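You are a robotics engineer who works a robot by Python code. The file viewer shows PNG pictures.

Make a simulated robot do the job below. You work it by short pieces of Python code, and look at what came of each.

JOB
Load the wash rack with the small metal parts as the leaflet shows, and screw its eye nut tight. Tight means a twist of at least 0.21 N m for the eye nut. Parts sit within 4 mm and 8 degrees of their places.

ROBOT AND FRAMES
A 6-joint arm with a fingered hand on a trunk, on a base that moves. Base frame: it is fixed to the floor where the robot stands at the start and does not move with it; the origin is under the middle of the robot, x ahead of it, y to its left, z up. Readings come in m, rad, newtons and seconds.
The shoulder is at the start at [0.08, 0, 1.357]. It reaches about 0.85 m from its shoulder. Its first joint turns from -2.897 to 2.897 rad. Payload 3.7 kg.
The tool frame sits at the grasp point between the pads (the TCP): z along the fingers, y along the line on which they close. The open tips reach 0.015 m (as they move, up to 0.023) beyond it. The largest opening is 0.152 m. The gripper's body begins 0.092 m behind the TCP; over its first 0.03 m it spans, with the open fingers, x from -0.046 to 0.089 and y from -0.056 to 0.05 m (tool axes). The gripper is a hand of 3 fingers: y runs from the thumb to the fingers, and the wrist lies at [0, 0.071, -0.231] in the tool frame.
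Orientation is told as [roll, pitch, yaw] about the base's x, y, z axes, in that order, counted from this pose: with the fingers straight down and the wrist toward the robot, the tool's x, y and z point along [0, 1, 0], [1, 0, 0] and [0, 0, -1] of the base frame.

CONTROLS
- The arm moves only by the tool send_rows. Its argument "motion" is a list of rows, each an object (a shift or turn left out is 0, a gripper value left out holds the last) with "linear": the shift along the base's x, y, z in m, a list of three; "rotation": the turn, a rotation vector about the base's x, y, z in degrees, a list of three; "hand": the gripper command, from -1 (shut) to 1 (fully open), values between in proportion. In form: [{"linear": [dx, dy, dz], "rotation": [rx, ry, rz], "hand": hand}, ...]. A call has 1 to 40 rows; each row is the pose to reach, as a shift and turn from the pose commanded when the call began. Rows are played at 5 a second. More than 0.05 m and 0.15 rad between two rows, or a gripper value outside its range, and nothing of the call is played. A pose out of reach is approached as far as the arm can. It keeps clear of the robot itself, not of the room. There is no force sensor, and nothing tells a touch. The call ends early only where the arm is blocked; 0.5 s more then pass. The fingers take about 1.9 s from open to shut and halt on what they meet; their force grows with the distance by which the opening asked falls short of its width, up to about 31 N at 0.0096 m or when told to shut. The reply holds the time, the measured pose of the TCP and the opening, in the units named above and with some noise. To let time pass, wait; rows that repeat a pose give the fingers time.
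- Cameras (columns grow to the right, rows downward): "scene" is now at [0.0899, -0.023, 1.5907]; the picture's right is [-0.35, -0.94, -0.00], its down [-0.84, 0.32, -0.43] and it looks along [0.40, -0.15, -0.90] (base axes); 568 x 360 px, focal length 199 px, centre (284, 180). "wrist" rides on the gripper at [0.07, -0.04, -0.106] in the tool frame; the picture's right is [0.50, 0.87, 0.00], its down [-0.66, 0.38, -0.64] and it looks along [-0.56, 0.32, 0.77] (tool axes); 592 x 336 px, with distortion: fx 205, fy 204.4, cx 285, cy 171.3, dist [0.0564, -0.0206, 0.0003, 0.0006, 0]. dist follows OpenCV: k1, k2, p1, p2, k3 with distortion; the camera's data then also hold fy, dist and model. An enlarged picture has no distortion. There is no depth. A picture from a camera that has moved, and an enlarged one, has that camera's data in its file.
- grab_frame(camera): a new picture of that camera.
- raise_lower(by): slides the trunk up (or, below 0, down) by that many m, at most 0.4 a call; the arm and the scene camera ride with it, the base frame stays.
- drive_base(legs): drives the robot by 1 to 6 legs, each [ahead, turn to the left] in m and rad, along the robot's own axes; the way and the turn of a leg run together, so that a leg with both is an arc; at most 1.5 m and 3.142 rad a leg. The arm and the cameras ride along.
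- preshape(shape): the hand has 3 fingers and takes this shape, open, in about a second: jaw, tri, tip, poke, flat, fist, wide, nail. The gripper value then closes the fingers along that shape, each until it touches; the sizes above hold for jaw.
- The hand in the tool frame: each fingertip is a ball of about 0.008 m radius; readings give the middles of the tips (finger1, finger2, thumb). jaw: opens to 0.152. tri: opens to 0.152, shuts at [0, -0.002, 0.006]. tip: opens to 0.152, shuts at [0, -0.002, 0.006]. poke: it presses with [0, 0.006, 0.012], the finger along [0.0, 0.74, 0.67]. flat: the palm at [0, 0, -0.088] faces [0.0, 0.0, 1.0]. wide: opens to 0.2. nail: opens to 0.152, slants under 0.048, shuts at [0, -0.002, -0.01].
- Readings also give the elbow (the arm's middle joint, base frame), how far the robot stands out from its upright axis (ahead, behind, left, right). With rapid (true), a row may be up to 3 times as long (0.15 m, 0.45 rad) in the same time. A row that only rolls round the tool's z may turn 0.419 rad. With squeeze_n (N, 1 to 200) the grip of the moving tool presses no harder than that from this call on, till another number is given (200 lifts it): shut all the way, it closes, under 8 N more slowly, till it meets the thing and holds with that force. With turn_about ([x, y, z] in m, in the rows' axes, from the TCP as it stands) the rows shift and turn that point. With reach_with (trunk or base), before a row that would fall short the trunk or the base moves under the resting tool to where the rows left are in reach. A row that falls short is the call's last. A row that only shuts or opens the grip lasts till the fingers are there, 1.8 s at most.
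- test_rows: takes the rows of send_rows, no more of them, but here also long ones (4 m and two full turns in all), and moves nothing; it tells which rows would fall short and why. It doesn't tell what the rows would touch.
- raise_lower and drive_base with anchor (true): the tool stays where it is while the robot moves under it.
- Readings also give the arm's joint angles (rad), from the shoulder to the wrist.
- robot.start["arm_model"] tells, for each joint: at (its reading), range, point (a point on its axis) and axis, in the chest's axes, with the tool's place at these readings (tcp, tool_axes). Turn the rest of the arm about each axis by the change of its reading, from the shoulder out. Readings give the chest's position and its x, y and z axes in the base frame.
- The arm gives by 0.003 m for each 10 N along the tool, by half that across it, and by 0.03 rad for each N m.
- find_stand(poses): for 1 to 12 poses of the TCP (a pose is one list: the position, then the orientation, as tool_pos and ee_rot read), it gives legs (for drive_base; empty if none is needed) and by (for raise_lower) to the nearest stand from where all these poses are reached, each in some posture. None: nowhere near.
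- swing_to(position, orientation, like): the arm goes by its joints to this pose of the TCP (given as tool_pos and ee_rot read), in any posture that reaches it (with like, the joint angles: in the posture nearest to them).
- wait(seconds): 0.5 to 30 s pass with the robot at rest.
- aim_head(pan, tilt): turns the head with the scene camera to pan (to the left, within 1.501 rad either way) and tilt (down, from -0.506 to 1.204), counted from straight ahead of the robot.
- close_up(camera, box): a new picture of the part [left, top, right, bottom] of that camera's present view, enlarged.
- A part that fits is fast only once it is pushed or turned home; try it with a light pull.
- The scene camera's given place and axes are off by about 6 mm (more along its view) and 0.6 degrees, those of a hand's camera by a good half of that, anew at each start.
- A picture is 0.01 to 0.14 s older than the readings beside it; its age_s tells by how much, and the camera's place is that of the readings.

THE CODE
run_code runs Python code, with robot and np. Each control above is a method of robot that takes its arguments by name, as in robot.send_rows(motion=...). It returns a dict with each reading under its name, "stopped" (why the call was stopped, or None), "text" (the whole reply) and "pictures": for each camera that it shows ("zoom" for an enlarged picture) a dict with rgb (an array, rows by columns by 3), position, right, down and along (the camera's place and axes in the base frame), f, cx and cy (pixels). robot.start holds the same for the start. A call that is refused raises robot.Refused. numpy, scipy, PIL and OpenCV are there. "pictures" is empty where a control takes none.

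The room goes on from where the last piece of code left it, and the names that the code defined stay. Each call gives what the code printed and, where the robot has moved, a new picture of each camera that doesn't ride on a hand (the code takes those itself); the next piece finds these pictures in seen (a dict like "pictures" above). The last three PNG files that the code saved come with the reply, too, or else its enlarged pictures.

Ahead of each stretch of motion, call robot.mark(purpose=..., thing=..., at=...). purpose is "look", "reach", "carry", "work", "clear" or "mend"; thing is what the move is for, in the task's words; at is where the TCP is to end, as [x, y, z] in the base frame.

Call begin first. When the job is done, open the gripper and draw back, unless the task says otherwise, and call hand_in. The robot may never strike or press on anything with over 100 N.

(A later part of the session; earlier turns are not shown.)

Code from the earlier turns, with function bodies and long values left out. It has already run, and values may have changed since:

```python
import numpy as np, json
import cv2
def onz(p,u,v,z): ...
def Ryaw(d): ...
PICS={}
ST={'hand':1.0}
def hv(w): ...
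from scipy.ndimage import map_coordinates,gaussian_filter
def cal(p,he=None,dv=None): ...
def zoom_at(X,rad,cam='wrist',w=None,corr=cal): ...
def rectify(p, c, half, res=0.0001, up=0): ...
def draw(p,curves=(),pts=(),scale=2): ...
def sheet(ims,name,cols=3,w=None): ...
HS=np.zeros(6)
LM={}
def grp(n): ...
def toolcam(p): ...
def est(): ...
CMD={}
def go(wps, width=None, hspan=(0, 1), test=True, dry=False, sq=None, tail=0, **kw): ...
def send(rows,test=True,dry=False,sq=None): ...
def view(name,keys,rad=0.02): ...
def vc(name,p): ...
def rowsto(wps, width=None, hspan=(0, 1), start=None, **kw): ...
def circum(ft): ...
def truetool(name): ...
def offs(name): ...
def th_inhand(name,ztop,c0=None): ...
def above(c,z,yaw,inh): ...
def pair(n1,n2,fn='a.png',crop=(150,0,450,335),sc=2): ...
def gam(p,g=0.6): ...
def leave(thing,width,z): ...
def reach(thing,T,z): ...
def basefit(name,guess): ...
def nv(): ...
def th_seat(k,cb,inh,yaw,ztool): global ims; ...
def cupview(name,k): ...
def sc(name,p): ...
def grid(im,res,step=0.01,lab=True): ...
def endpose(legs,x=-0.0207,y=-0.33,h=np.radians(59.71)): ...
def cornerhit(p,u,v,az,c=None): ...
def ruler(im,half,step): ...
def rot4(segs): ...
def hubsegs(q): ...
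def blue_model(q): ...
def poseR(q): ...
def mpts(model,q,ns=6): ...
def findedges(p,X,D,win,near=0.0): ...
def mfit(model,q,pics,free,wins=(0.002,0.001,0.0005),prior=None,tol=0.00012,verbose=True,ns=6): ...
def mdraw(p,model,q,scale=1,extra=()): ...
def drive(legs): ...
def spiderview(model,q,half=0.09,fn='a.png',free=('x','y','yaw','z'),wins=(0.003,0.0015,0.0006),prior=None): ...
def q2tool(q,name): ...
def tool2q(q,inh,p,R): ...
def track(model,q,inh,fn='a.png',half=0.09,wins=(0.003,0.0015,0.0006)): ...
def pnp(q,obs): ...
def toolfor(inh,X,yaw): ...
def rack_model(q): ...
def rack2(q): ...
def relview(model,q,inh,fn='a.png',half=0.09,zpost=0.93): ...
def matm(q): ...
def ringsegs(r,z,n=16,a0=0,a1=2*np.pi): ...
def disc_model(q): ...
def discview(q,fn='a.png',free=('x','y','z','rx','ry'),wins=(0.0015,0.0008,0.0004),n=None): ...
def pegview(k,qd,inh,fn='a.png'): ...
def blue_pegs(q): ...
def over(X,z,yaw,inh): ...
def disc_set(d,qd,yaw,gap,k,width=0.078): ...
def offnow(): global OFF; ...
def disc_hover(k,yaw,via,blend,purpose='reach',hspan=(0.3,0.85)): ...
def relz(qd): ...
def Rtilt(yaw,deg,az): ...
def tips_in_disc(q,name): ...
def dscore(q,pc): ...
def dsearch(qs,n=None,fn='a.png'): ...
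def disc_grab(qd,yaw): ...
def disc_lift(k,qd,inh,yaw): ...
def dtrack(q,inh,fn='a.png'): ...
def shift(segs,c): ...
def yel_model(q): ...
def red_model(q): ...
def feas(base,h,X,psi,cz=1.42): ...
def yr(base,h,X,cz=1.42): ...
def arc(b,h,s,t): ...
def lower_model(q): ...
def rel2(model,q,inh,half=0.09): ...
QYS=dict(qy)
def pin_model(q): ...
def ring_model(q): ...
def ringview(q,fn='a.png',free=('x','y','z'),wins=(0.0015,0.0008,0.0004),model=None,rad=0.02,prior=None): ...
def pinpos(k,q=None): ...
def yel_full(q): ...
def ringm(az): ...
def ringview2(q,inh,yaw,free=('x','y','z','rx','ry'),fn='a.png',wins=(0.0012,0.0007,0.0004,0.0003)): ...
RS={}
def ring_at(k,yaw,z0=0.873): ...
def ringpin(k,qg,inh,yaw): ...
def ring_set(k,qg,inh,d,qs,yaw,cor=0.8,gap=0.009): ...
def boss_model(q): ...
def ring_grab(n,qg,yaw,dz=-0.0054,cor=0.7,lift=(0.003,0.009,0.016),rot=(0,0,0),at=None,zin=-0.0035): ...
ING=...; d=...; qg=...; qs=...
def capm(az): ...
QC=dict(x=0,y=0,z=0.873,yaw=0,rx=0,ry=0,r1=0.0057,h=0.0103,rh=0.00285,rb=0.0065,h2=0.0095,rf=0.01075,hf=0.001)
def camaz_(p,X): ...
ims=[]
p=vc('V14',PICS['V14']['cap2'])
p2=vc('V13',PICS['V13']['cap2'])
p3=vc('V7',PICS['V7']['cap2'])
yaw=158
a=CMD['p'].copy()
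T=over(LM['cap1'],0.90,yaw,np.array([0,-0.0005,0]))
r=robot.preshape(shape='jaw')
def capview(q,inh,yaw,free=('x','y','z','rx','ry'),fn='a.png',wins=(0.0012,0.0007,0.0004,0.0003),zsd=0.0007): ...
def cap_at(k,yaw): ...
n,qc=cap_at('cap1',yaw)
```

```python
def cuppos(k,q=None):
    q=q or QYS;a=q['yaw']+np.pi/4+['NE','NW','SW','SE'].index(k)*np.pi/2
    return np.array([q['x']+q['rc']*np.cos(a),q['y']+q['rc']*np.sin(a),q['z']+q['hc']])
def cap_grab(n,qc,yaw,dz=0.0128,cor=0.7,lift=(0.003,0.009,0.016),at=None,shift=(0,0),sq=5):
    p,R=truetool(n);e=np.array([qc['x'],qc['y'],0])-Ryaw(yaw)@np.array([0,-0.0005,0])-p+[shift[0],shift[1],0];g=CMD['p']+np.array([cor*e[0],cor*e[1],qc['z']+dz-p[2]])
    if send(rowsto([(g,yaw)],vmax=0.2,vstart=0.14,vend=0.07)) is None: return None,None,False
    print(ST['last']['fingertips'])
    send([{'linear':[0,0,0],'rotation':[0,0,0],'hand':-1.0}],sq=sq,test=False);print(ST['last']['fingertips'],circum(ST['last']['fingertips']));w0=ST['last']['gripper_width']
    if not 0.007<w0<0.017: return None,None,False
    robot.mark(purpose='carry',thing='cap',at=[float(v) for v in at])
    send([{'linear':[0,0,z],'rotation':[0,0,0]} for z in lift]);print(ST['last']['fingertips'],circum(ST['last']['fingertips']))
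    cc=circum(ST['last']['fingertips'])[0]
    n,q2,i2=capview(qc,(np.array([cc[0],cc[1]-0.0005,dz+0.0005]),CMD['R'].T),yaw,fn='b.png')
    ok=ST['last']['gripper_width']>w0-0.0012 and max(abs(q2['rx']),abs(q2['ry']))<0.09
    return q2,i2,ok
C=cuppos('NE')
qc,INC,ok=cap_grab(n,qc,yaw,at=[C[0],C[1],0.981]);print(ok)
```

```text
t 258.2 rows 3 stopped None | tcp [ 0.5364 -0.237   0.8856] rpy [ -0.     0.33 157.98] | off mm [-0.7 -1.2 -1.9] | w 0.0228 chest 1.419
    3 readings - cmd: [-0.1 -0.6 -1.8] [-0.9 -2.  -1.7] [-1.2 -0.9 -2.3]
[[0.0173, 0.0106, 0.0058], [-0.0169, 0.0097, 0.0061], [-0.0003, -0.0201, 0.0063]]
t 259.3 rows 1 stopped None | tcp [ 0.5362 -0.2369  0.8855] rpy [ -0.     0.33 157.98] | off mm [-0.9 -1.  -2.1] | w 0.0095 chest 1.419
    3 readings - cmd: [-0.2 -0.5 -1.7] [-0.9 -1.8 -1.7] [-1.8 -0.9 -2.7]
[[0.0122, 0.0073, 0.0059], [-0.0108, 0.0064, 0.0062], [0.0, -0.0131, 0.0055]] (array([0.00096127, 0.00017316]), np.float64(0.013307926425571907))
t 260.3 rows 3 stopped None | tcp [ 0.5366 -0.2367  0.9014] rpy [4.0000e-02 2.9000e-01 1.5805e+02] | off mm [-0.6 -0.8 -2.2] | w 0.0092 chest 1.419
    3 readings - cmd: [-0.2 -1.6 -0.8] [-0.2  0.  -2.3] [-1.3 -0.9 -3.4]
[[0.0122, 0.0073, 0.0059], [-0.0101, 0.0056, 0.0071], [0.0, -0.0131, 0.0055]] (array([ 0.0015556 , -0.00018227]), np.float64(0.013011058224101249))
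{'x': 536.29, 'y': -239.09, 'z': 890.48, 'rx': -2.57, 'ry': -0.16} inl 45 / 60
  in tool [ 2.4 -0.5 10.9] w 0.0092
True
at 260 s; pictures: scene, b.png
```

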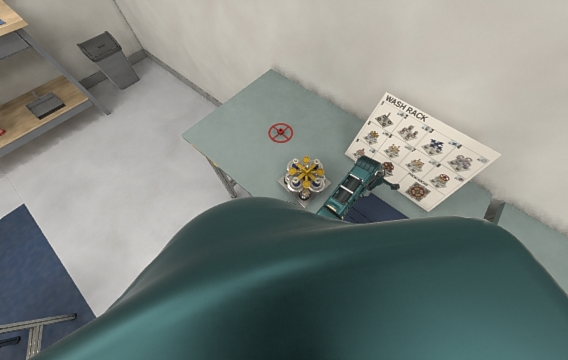

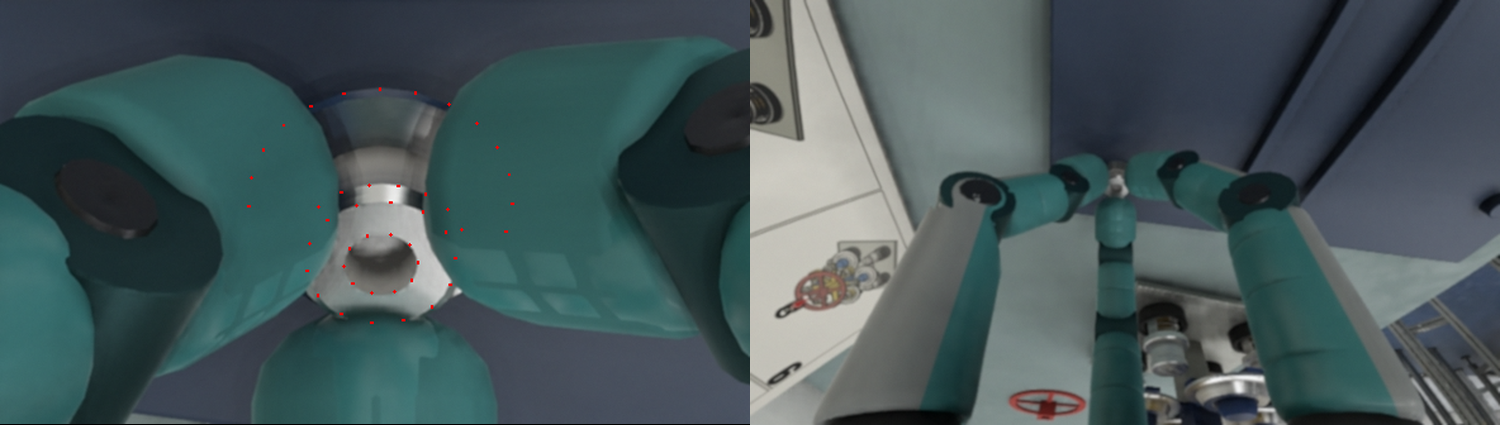

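```python
def cup_model(q): return ringsegs(q['ro'],0,20)+ringsegs(q['ri'],0,20)
def capcup(k,qc,inh,yaw,zsd=0.0002):
    n,q2,i2=capview(qc,inh,yaw,zsd=zsd);V=PICS[n];C0=cuppos(k)
    V['sp']=zoom_at([QYS['x'],QYS['y'],0.97],0.075,w=V['full']);V['near']=zoom_at(C0,0.04,w=V['full'])
    ps=[vc(n,V[kk]) for kk in ('sp','near') if V[kk] is not None];pc=vc(n,V['part'])
    qs=mfit(yel_model,QYS,ps,['x','y','z','yaw'],wins=(0.002,0.001,0.0005),ns=3,prior={'z':(QYS['z'],0.0007),'yaw':(QYS['yaw'],0.01)})
    C=cuppos(k,qs);qq=dict(x=C[0],y=C[1],z=C[2],yaw=0,ro=QYS['ro'],ri=QYS['ri'])
    qq=mfit(cup_model,qq,[pc,ps[-1]],['x','y'],wins=(0.0008,0.0004),ns=2,prior={'x':(C[0],0.0004),'y':(C[1],0.0004)})
    d=np.array([qq['x']-q2['x'],qq['y']-q2['y'],0]);p,R=truetool(n);cc=circum(ST['last']['fingertips'])[0];F=p+R@[cc[0],cc[1],0.004]
    print('cup-cap mm',(d*1000).round(2),'by spider',((C[:2]-[q2['x'],q2['y']])*1000).round(2),'cup-fingers',((np.array([qq['x'],qq['y']])-F[:2])*1000).round(2),'cap bottom over rim',round((q2['z']-C[2])*1000,1),ST['last']['fingertips'])
    sheet([draw(pc,[mpts(capm(yaw+120),q2,1)[0],mpts(cup_model,qq,1)[0]],scale=1)]+[draw(p_,[mpts(yel_model,qs,2)[0]],scale=1) for p_ in ps]+[V['full']['rgb']],'a.png',cols=2,w=750)
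    return n,q2,i2,d,qs
INC=(np.array([0.0013,0.0,0.0123]),INC[1])
offnow();yaw=189;T=over(C,C[2]+0.005,yaw,INC[0]);print(T)
r=go([((0.525,-0.2,0.97),162),((0.497,-0.07,1.014),178),((T[0],T[1],1.012),yaw),(T,yaw)],blend=[0.04,0.03,0.014],vmax=0.8,vstart=0.3,vend=0.12)
if r: n,qc,INC,d,qs=capcup('NE',qc,INC,yaw)
```

```text
[0.4757836  0.00454323 0.9888763 ]
t 262.9 rows 11 stopped None | tcp [0.4769 0.0041 0.9857] rpy [ 9.0000e-02  3.0000e-02 -1.7105e+02] | off mm [ 1.1 -0.5 -3.2] | w 0.0 chest 1.419
    3 readings - cmd: [ 0.9 -0.8 -3.3] [ 2.1 -0.4 -2.9] [ 0.4 -0.2 -3.5]
{'x': 476.96, 'y': 3.84, 'z': 973.21, 'rx': 1.14, 'ry': 3.7} inl 11 / 22
  in tool [ 0.2  0.  12.4] w 0.0
{'x': 430.46, 'y': -31.24, 'z': 961.5, 'yaw': -7.9} inl 146 / 238
{'x': 475.54, 'y': 2.87} inl 46 / 70
cup-cap mm [-1.42 -0.97  0.  ] by spider [-1.52 -1.05] cup-fingers [-0.64 -0.53] cap bottom over rim 4.5 [[0.0068, 0.0041, 0.0062], [-0.0059, 0.0037, 0.0069], [0.0006, -0.0062, 0.0077]]
at 263 s; pictures: scene, a.png
```

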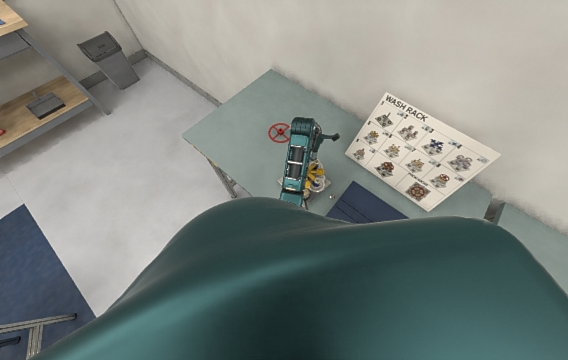

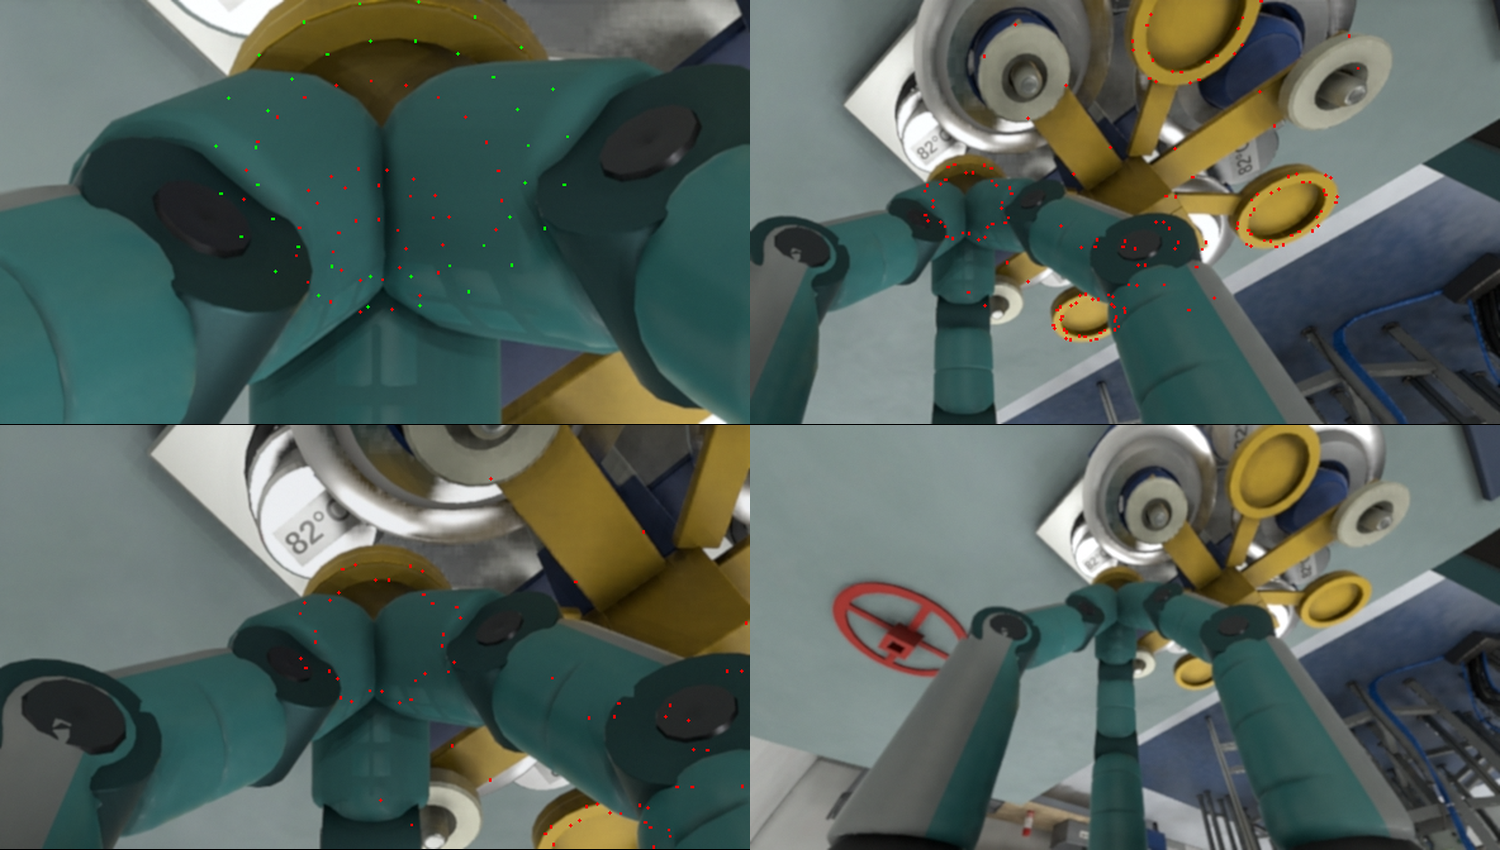

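```python
z1=robot.close_up(camera='scene',box=[283,166,378,226])['pictures']['zoom']
z2=robot.close_up(camera='scene',box=[312,185,350,209])['pictures']['zoom']
sheet([z1['rgb'],z2['rgb']],'a.png',cols=2,w=900)
z2c=cal(z2,HS)
g_=z2['rgb'].astype(float).mean(2);print(z2['rgb'].shape)
v,u=np.unravel_index(np.argmax(gaussian_filter(g_,6)),g_.shape);print(u,v,onz(z2c,u,v,0.87))
```

```text
(360, 568, 3)
278 179 [ 0.44606623 -0.1620009   0.87      ]
at 263 s; pictures: a.png
```

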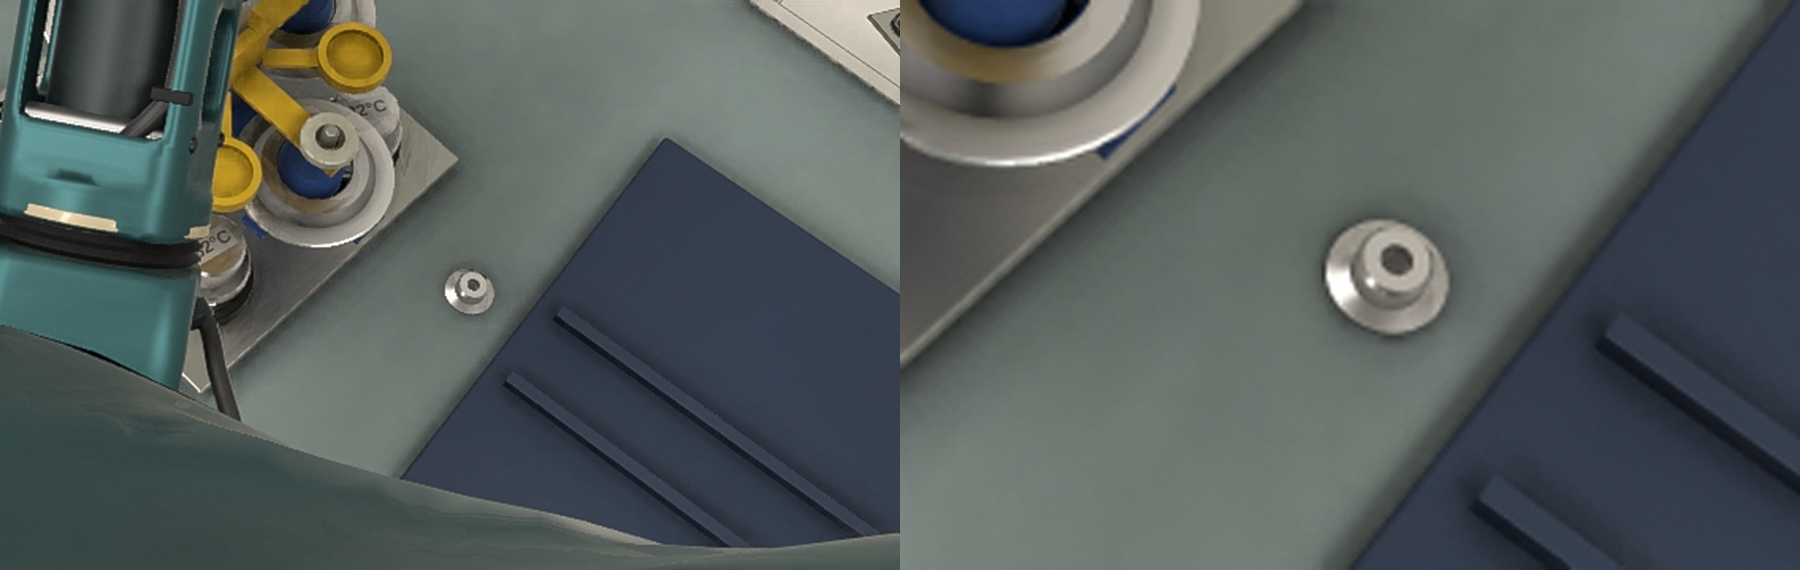

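```python
offnow();yaw=101
X=np.array([0.446,-0.162,0.8648]);LM['cap1']=X+[0,0,0.01]
a=CMD['p'].copy();T=over(X,0.897,yaw,np.array([0,-0.0005,0]))
robot.mark(purpose='mend',thing='cap',at=[0.446,-0.162,0.878])
r=go([((a[0]+0.002,a[1],1.012),186),((0.515,-0.13,1.003),140),((0.468,-0.195,0.935),104),(T,yaw)],width=0.02,hspan=(0.1,0.7),blend=[0.012,0.04,0.025],vmax=1,vstart=0.25,vend=0.15)
if r:
    print(ST['last']['fingertips'])
    q0=dict(QC);q0.update(x=X[0],y=X[1],z=0.8648,rx=0,ry=0,yaw=0)
    n,qc,_=capview(q0,None,yaw,free=('x','y'),wins=(0.004,0.002,0.001,0.0005))
```

```text
t 266.6 rows 16 stopped None | tcp [ 0.4446 -0.1615  0.8971] rpy [-1.0000e-02  3.9000e-01  1.0097e+02] | off mm [-1.  -1.2 -2.3] | w 0.0191 chest 1.419
    3 readings - cmd: [-1.  -1.1 -1.9] [-1.1 -0.5 -2.1] [-1.  -1.9 -2.8]
[[0.0145, 0.0086, 0.0065], [-0.0154, 0.0087, 0.0057], [-0.0001, -0.0174, 0.0059]]
{'x': 445.45, 'y': -161.85} inl 15 / 40
  in tool [-0.8 -0.3 32.3] w 0.0191
at 267 s; pictures: scene, a.png
```

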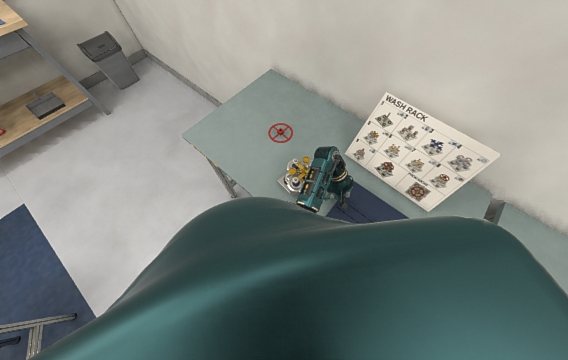

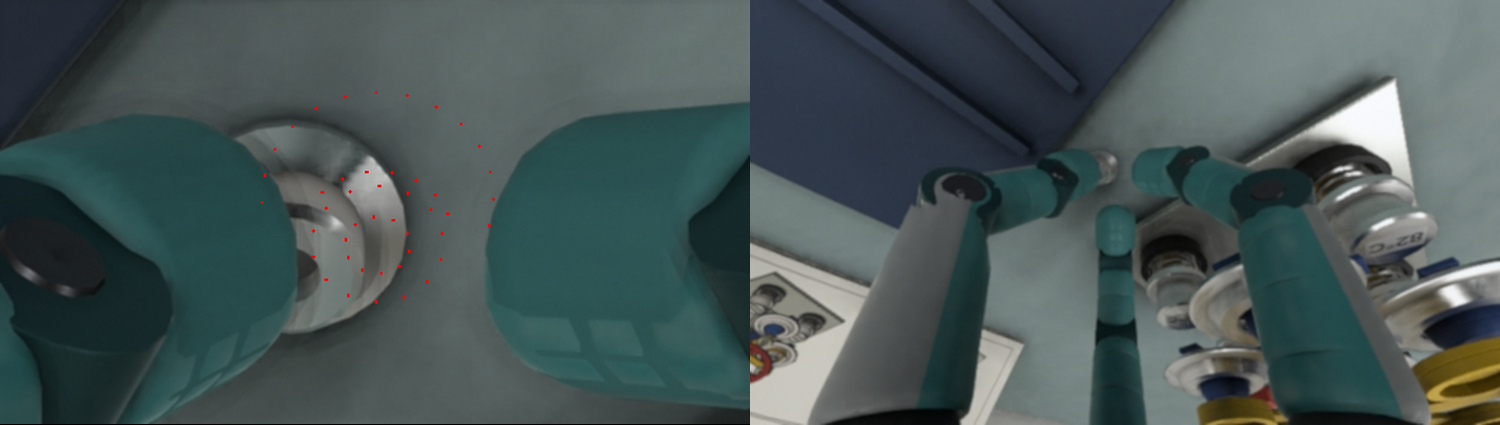

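```python
V=PICS[n];pc=vc(n,V['part']);s=592/750
X1=onz(pc,283*s,262*s,0.8748);print(X1)
q0.update(x=X1[0],y=X1[1]);m=capm(yaw+120)
qc=mfit(m,q0,[pc],['x','y'],wins=(0.0015,0.0008,0.0004),ns=2)
V['w']=zoom_at([qc['x'],qc['y'],0.87],0.04,w=V['full']);pw=vc(n,V['w'])
sheet([draw(pc,[mpts(m,qc,1)[0]],scale=1),ruler(rectify(gam(pw),[qc['x'],qc['y'],0.873],0.05,0.0002),0.05,0.002)],'a.png',cols=2,w=750)
```

```text
[ 0.45245175 -0.16729225  0.8748    ]
{'x': 453.28, 'y': -165.98} inl 45 / 49
at 267 s; pictures: a.png
```

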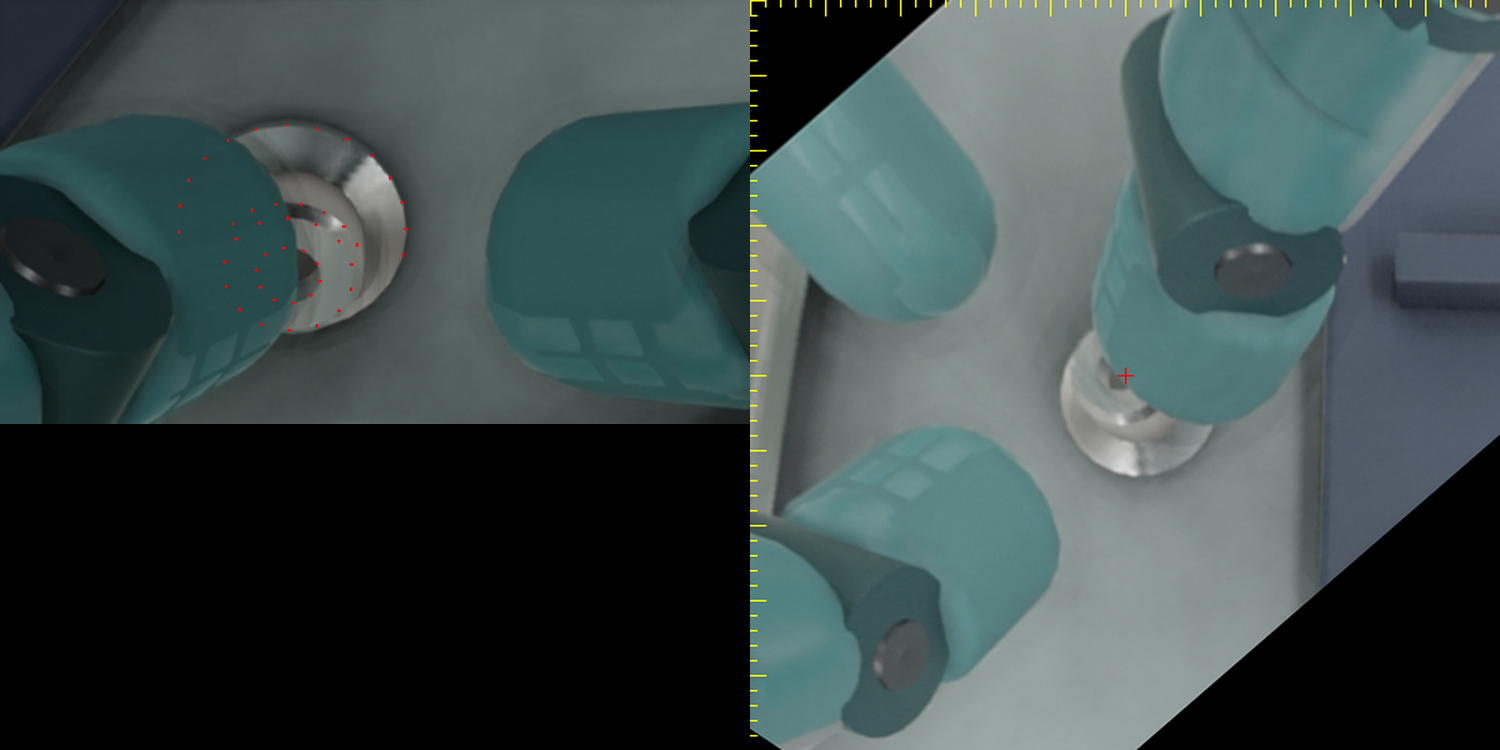

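```python
BOX=[258,132,320,168]
def hp_():
    return robot.close_up(camera='wrist',box=BOX)['pictures']['zoom']
p,R=truetool(n);e=np.array([qc['x'],qc['y']+0.001,0])-p;g=CMD['p']+np.array([e[0],e[1],0.8772-p[2]])
send(rowsto([(g+[0,0,0.012],yaw),(g,yaw)],width=0.0165,hspan=(0,0.4),vmax=0.2,vstart=0.15,vend=0.07,blend=0.004));print(ST['last']['fingertips'])
H=[hp_()]
send([{'linear':[0,0,0],'rotation':[0,0,0],'hand':-1.0}],sq=8,test=False);print(ST['last']['fingertips'],circum(ST['last']['fingertips']))
H.append(hp_())
if 0.007<ST['last']['gripper_width']<0.017:
    send([{'linear':[0,0,z],'rotation':[0,0,0]} for z in (0.003,0.008,0.014)]);print(ST['last']['fingertips'],circum(ST['last']['fingertips']))
    H.append(hp_())
sheet([gam(h,0.7)['rgb'] for h in H],'a.png',cols=2,w=900)
```

```text
t 267.6 rows 4 stopped None | tcp [ 0.4545 -0.1646  0.8773] rpy [8.0000e-02 3.0000e-01 1.0098e+02] | off mm [ 0.2 -0.8 -2.2] | w 0.0164 chest 1.419
    3 readings - cmd: [-0.  -1.4 -0.6] [ 0.5 -0.1 -2.9] [ 0.1 -0.8 -3. ]
[[0.014, 0.0084, 0.0053], [-0.0142, 0.0082, 0.0057], [-0.0001, -0.016, 0.0062]]
t 268.6 rows 1 stopped None | tcp [ 0.454  -0.165   0.8776] rpy [8.0000e-02 3.0000e-01 1.0098e+02] | off mm [-0.3 -1.2 -1.9] | w 0.0098 chest 1.419
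    3 readings - cmd: [-0.3 -2.  -0.4] [ 0.2 -0.6 -2.6] [-0.7 -0.9 -2.7]
[[0.011, 0.0057, 0.0063], [-0.0108, 0.0073, 0.0067], [-0.0001, -0.0114, 0.006]] (array([-0.00031174,  0.00089008]), np.float64(0.012291899088675754))
t 269.7 rows 3 stopped None | tcp [ 0.4539 -0.1649  0.8908] rpy [  0.12   0.35 100.97] | off mm [-0.4 -1.1 -2.6] | w 0.0077 chest 1.419
    3 readings - cmd: [ 0.6 -0.9 -0.9] [-0.  -1.  -3.6] [-1.7 -1.4 -3.5]
[[0.0073, 0.0045, 0.0041], [-0.0069, 0.0045, 0.004], [0.0, -0.0083, 0.0036]] (array([2.0000000e-04, 6.7578125e-05]), np.float64(0.008369967961586143))
at 270 s; pictures: scene, a.png
```

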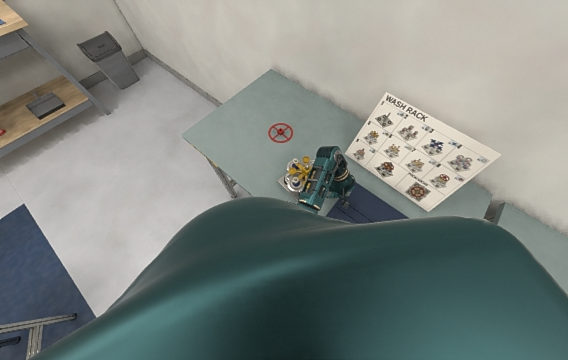

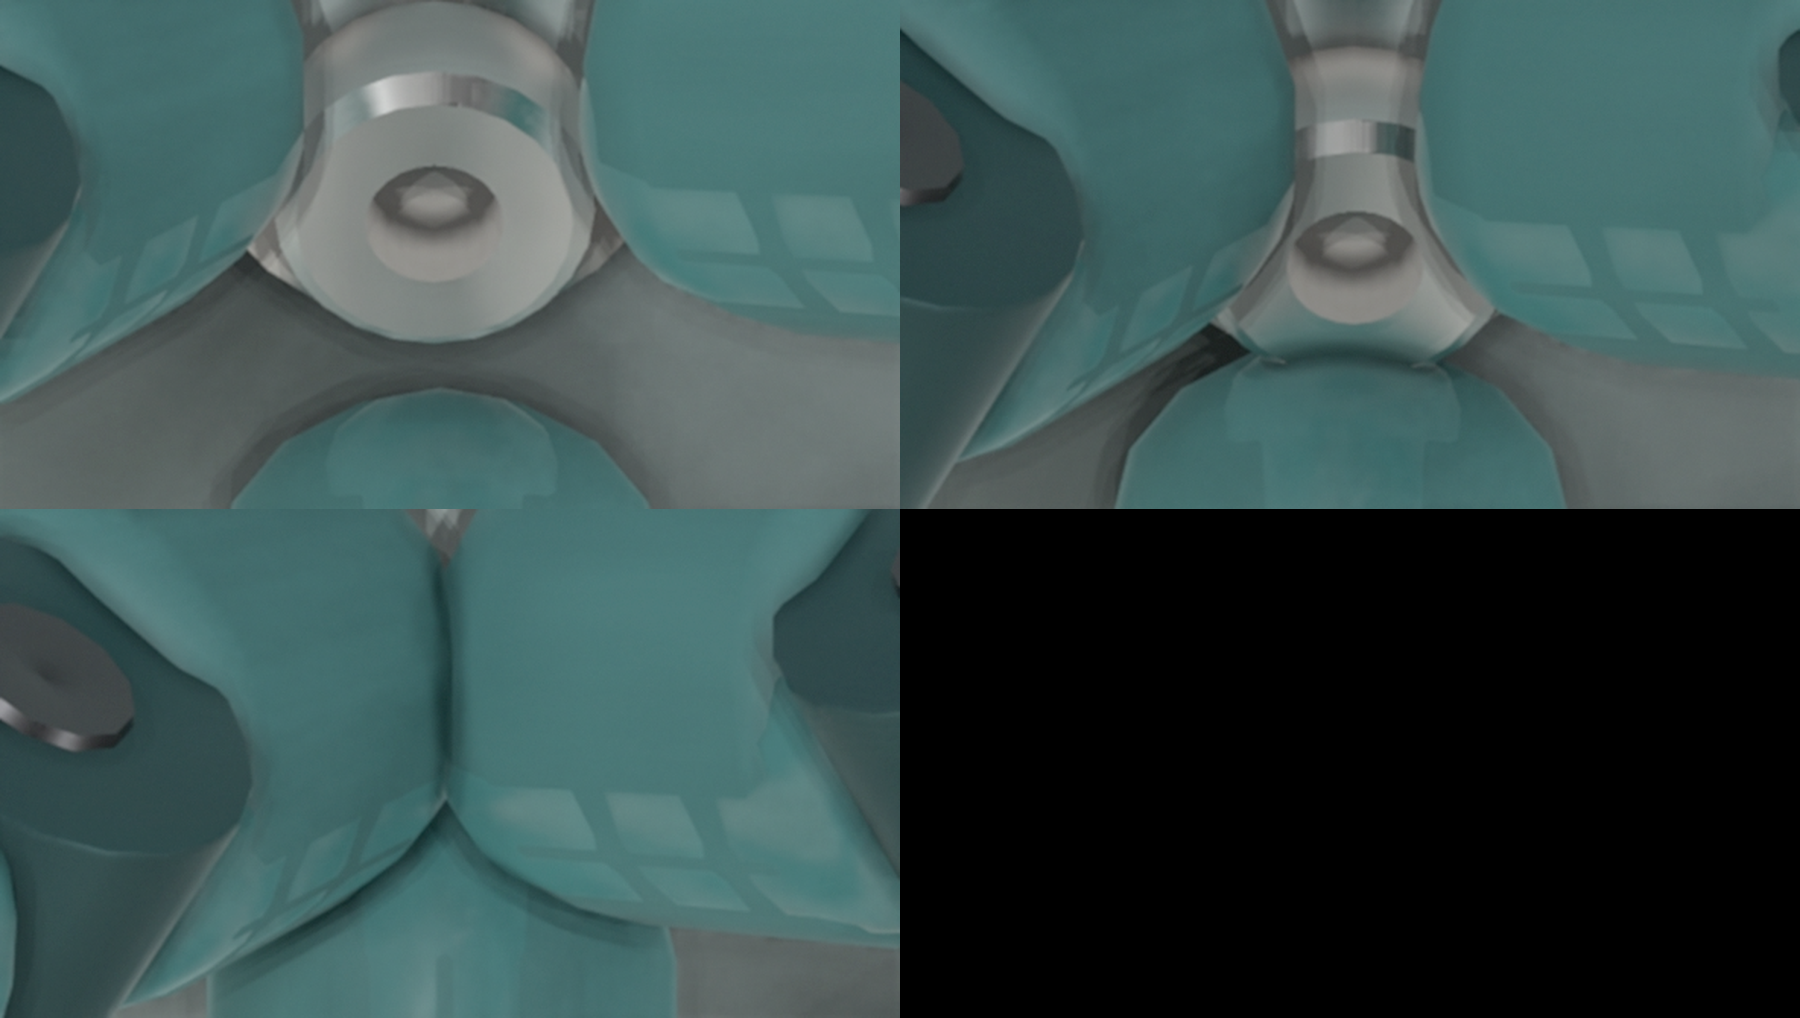

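```python
send([{'linear':[0,0,0],'rotation':[0,0,0],'hand':hv(0.0175)}],test=False);print(ST['last']['fingertips'])
q0=dict(qc);n,qc,_=capview(q0,None,yaw,free=('x','y'),wins=(0.002,0.001,0.0005))
V=PICS[n];V['o']=zoom_at([qc['x'],qc['y'],0.869],0.012,w=V['full']);pc=vc(n,V['o'])
draw(gam(pc,0.8),[mpts(capm(yaw+120),qc,1)[0]],scale=2).save('b.png')
```

```text
t 270.5 rows 1 stopped None | tcp [ 0.4545 -0.1648  0.8911] rpy [4.0000e-02 2.9000e-01 1.0097e+02] | off mm [ 0.2 -1.  -2.3] | w 0.0177 chest 1.419
    3 readings - cmd: [ 0.8 -0.7 -0.8] [ 0.3 -1.  -3.6] [-0.4 -1.2 -2.7]
[[0.0144, 0.0083, 0.0051], [-0.0148, 0.0089, 0.0059], [-0.0003, -0.0173, 0.006]]
{'x': 455.11, 'y': -166.47} inl 49 / 72
  in tool [-0.3 -1.6 26.3] w 0.0177
at 271 s; pictures: scene, a.png, b.png
```

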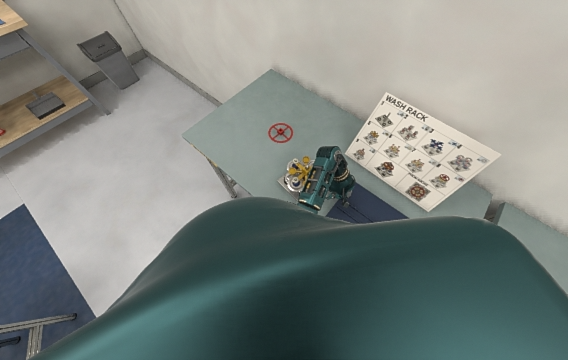

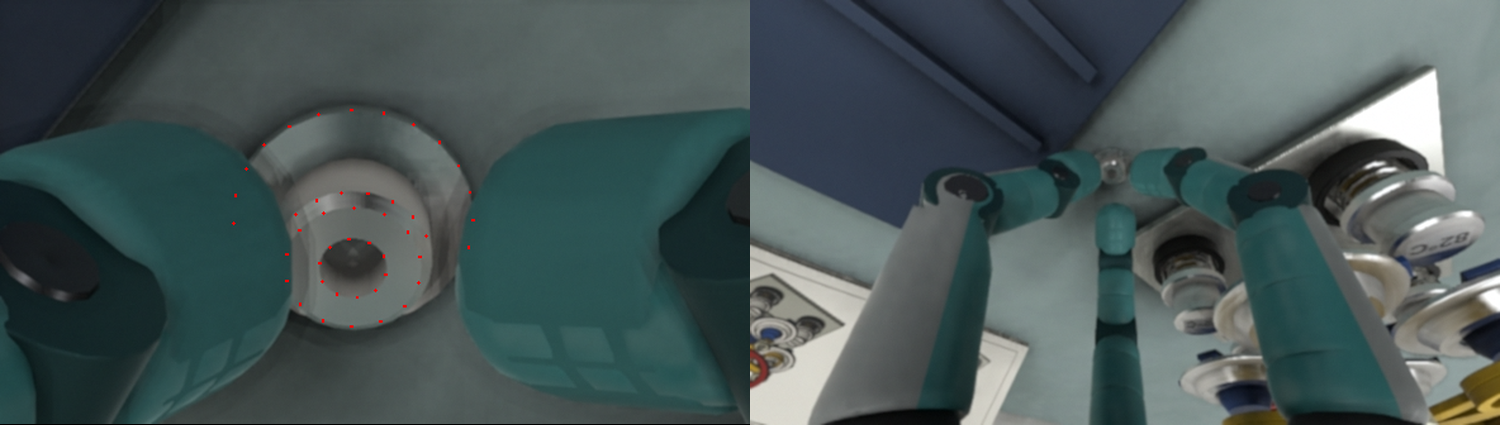

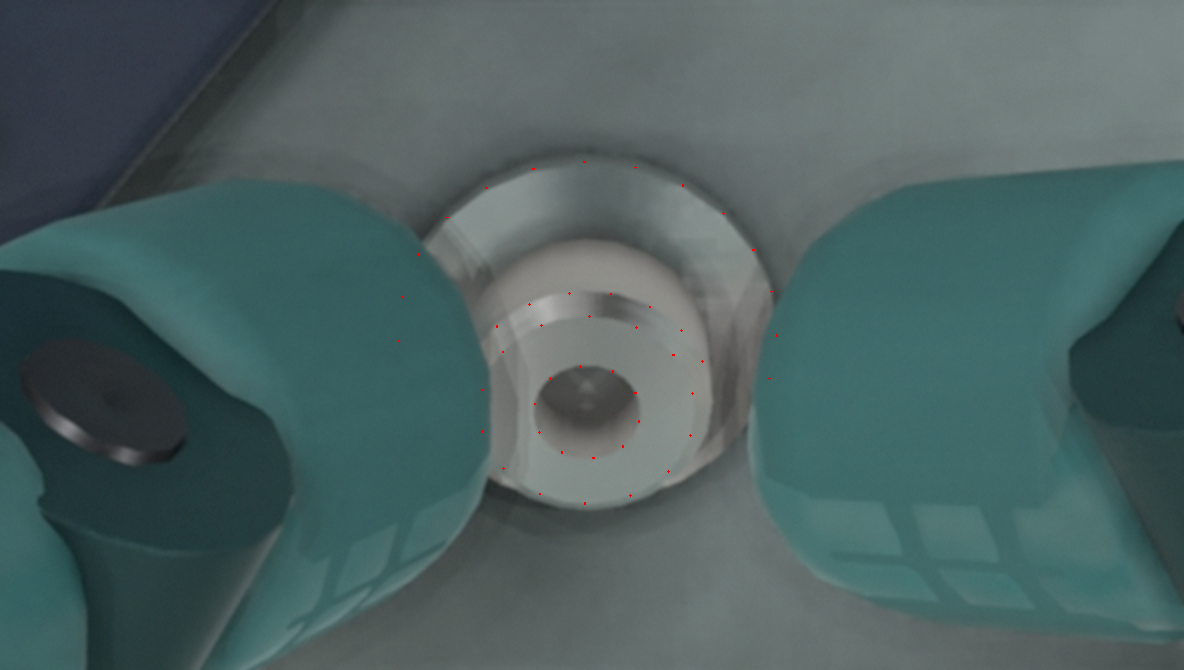

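```python
p,R=truetool(n);e=np.array([qc['x']+0.0002,qc['y']+0.0006,0])-p;g=CMD['p']+np.array([e[0]*0.8,e[1]*0.8,0.8762-p[2]])
send(rowsto([(g,yaw)],vmax=0.15,vstart=0.14,vend=0.07));print(ST['last']['fingertips'])
send([{'linear':[0,0,0],'rotation':[0,0,0],'hand':-1.0}],sq=3,test=False);print(ST['last']['fingertips'],circum(ST['last']['fingertips']))
H=[hp_()]
if 0.007<ST['last']['gripper_width']<0.017:
    robot.mark(purpose='mend',thing='cap',at=[0.52,-0.235,0.885])
    send([{'linear':list(v),'rotation':[0,0,0]} for v in [(0,0,0.004),(0.003,0,0.011),(0.023,-0.006,0.014),(0.046,-0.029,0.014),(0.06,-0.056,0.0125),(0.065,-0.068,0.0095)]]);print(ST['last']['fingertips'],circum(ST['last']['fingertips']))
    H.append(hp_())
sheet([gam(h,0.7)['rgb'] for h in H],'a.png',cols=2,w=900)
```

```text
t 271.6 rows 3 stopped None | tcp [ 0.4553 -0.1654  0.8765] rpy [8.0000e-02 2.8000e-01 1.0099e+02] | off mm [ 0.3 -0.7 -2.1] | w 0.018 chest 1.419
    3 readings - cmd: [ 0.8 -1.1 -1.4] [ 0.7  0.2 -2.2] [-0.4 -1.2 -2.6]
[[0.0156, 0.0073, 0.0062], [-0.0148, 0.0089, 0.0059], [-0.0003, -0.0173, 0.006]]
t 272.5 rows 1 stopped None | tcp [ 0.4553 -0.1655  0.8763] rpy [  0.11   0.28 100.99] | off mm [ 0.4 -0.8 -2.2] | w 0.0107 chest 1.419
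    3 readings - cmd: [ 0.8 -1.2 -1.5] [ 0.9  0.1 -2.3] [-0.6 -1.2 -2.9]
[[0.0121, 0.007, 0.0062], [-0.0124, 0.0067, 0.0063], [0.0008, -0.0126, 0.006]] (array([-7.79209748e-05,  9.63546276e-04]), np.float64(0.013591928959025572))
t 274.2 rows 6 stopped None | tcp [ 0.5203 -0.2348  0.8847] rpy [  0.16   0.21 101.01] | off mm [ 0.4 -2.1 -3.4] | w 0.0108 chest 1.419
    3 readings - cmd: [ 0.4 -3.  -2.8] [ 1.6 -1.6 -3.5] [-0.8 -1.7 -3.8]
[[0.0121, 0.007, 0.0062], [-0.0124, 0.0067, 0.0063], [0.0008, -0.0126, 0.006]] (array([-7.79209748e-05,  9.63546276e-04]), np.float64(0.013591928959025572))
at 274 s; pictures: scene, a.png
```

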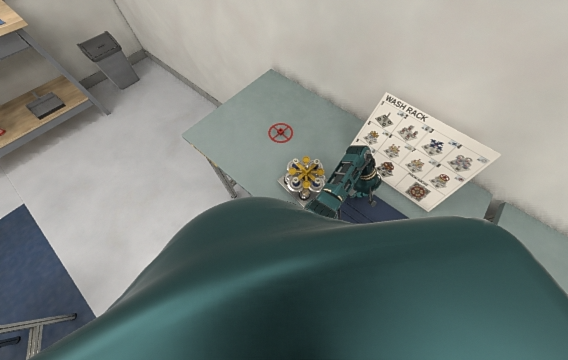

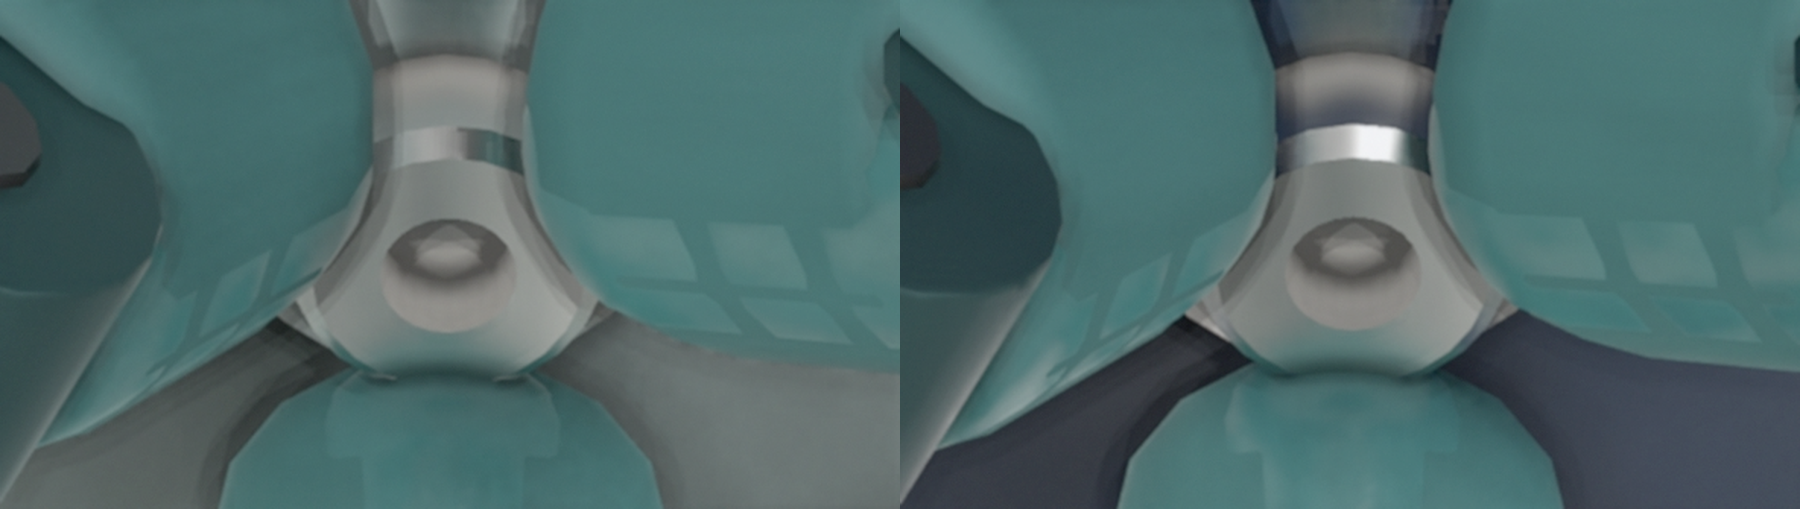

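```python
def creep(h0,h1):
    g0=cv2.cvtColor(h0['rgb'],cv2.COLOR_RGB2GRAY).astype(np.float32);g1=cv2.cvtColor(h1['rgb'],cv2.COLOR_RGB2GRAY).astype(np.float32)
    return g0,g1
C=cuppos('NE');robot.mark(purpose='carry',thing='cap',at=[float(C[0]),float(C[1]),0.98])
a=CMD['p'].copy()
go([(a+[0.001,0.004,0.006],108),(a+[0.006,0.022,0.008],140)],vmax=0.55,vstart=0.25,vend=0.3,blend=0.003)
print(ST['last']['fingertips'],circum(ST['last']['fingertips']))
H.append(hp_())
def holefit(h,c0=(295,180)):
    tc=toolcam(h)
    def m(q): return ringsegs(0.0027,0,16)+ringsegs(0.0057,0,5,np.radians(-30-18),np.radians(-30+27))+ringsegs(0.0066,0.0009,5,np.radians(-30-14),np.radians(-30+21))
    q=dict(x=0.0,y=0.0,z=0.002,yaw=0);X=onz(tc,*c0,0.002);q.update(x=X[0],y=X[1])
    q=mfit(m,q,[tc],['x','y'],wins=(0.0006,0.0003,0.0002),ns=2,tol=0.00004,verbose=False);return np.array([q['x'],q['y']]),draw(gam(tc,0.7),[mpts(m,q,1)[0]],scale=1)
F=[holefit(h) for h in H];print([(f[0]*1000).round(2) for f in F]);sheet([f[1] for f in F],'a.png',cols=3)
```

```text
t 276.8 rows 11 stopped None | tcp [ 0.5271 -0.2126  0.8941] rpy [  0.37   0.31 140.09] | off mm [ 1.1 -1.9 -2. ] | w 0.0108 chest 1.419
    3 readings - cmd: [ 1.4 -2.8 -2.5] [ 1.6 -1.3 -1.2] [ 0.4 -1.6 -2.1]
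[[0.0121, 0.007, 0.0062], [-0.0124, 0.0067, 0.0063], [0.0008, -0.0126, 0.006]] (array([-7.79209748e-05,  9.63546276e-04]), np.float64(0.013591928959025572))
[array([-0.32,  0.73]), array([-0.15,  0.85]), array([-0.11,  0.87])]
at 277 s; pictures: scene, a.png
```

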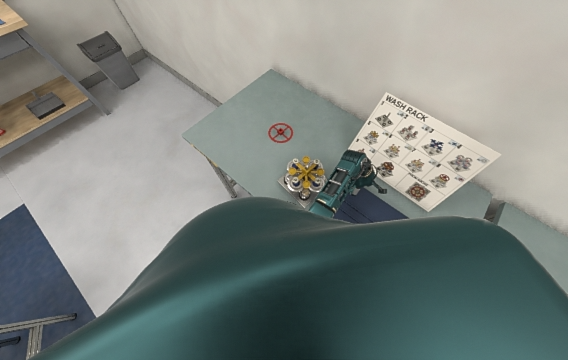

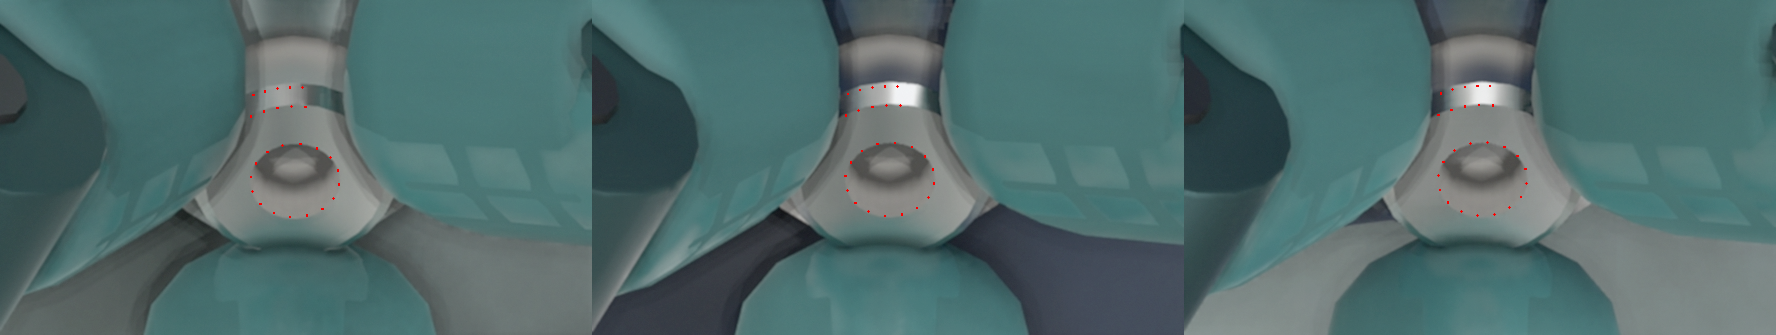

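```python
INC=(np.array([-0.0001,0.0009,0.0118]),CMD['R'].T)
offnow();yaw=189;T=over(C,C[2]+0.005,yaw,INC[0]);print(T)
r=go([((0.523,-0.17,0.965),155),((0.497,-0.07,1.012),176),((T[0],T[1],1.01),yaw),(T,yaw)],blend=[0.04,0.03,0.014],vmax=0.75,vstart=0.2,vend=0.12)
if r:
    h=hp_();print((holefit(h)[0]*1000).round(2))
    n,qc,I2,d,qs=capcup('NE',qc,(INC[0],CMD['R'].T),yaw)
```

```text
[0.47689153 0.00330126 0.9883763 ]
t 279.5 rows 12 stopped None | tcp [0.4768 0.0016 0.9858] rpy [ 1.4000e-01  1.0000e-01 -1.7092e+02] | off mm [-0.1 -1.7 -2.6] | w 0.0107 chest 1.419
    3 readings - cmd: [-0.3 -1.9 -2.7] [ 0.  -1.3 -2.2] [ 0.2 -2.  -2.9]
[0.02 1.13]
{'x': 475.58, 'y': 2.0, 'z': 973.69, 'rx': 2.75, 'ry': -0.03} inl 45 / 63
  in tool [-0.6  1.2 12.1] w 0.0107
{'x': 429.66, 'y': -31.25, 'z': 961.56, 'yaw': -7.94} inl 155 / 252
{'x': 474.71, 'y': 2.74} inl 53 / 70
cup-cap mm [-0.87  0.74  0.  ] by spider [-0.91  0.75] cup-fingers [-0.87  1.29] cap bottom over rim 5.0 [[0.0121, 0.007, 0.0062], [-0.0124, 0.0067, 0.0063], [-0.0001, -0.0122, 0.0057]]
at 280 s; pictures: scene, a.png
```

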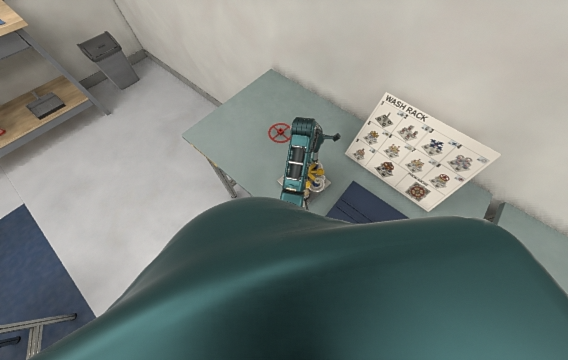

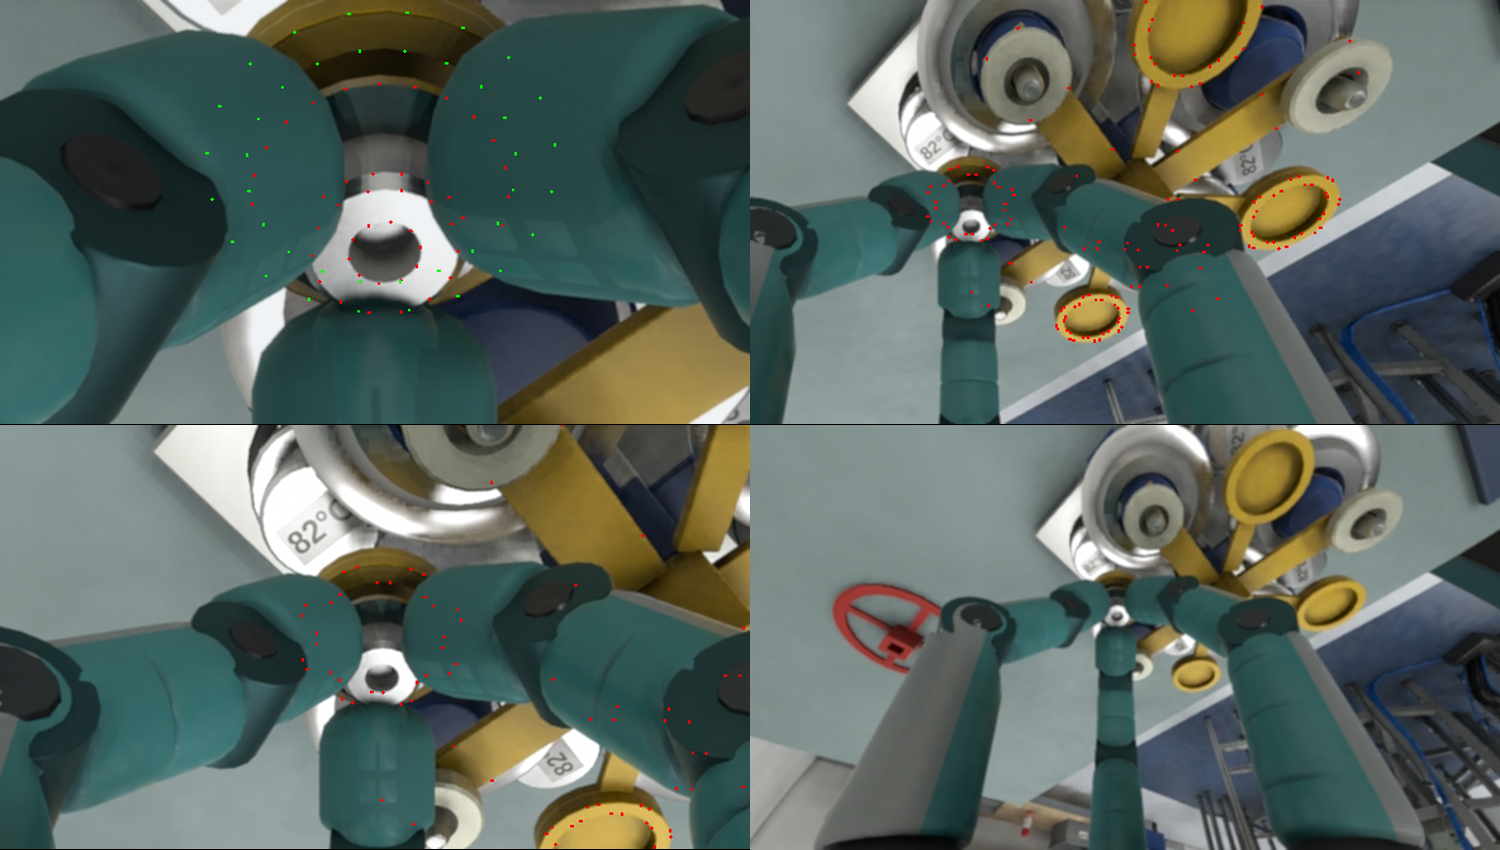

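```python
def cap_lower(k,qc,inh,d,qs,yaw,n,cor=0.85):
    p,R=truetool(n);g=CMD['p']+d*cor;g[2]+=qs['z']+qs['hc']+0.0118-p[2]
    send(rowsto([(g,yaw)],vmax=0.08,vstart=0.07,vend=0.05))
    return capcup(k,qc,(inh[0],CMD['R'].T),yaw)
n,qc,I2,d,qs=cap_lower('NE',qc,I2,d+[0,0.0002,0],qs,yaw,n)
```

```text
t 280.2 rows 2 stopped None | tcp [0.4777 0.0028 0.9805] rpy [ 1.0000e-01  1.4000e-01 -1.7103e+02] | off mm [ 1.6 -1.3 -2.6] | w 0.0107 chest 1.419
    3 readings - cmd: [ 2.1 -0.6 -2.9] [ 2.3 -1.4 -1.9] [ 0.3 -1.9 -3. ]
{'x': 476.54, 'y': 3.2, 'z': 968.33, 'rx': 2.47, 'ry': -0.52} inl 51 / 61
  in tool [-0.6  1.1 12.2] w 0.0107
{'x': 430.84, 'y': -31.16, 'z': 961.29, 'yaw': -7.99} inl 163 / 243
{'x': 475.92, 'y': 2.81} inl 54 / 71
cup-cap mm [-0.62 -0.39  0.  ] by spider [-0.66 -0.41] cup-fingers [-0.53  0.13] cap bottom over rim -0.1 [[0.0121, 0.007, 0.0062], [-0.0124, 0.0067, 0.0063], [-0.0001, -0.0122, 0.0057]]
at 280 s; pictures: scene, a.png
```

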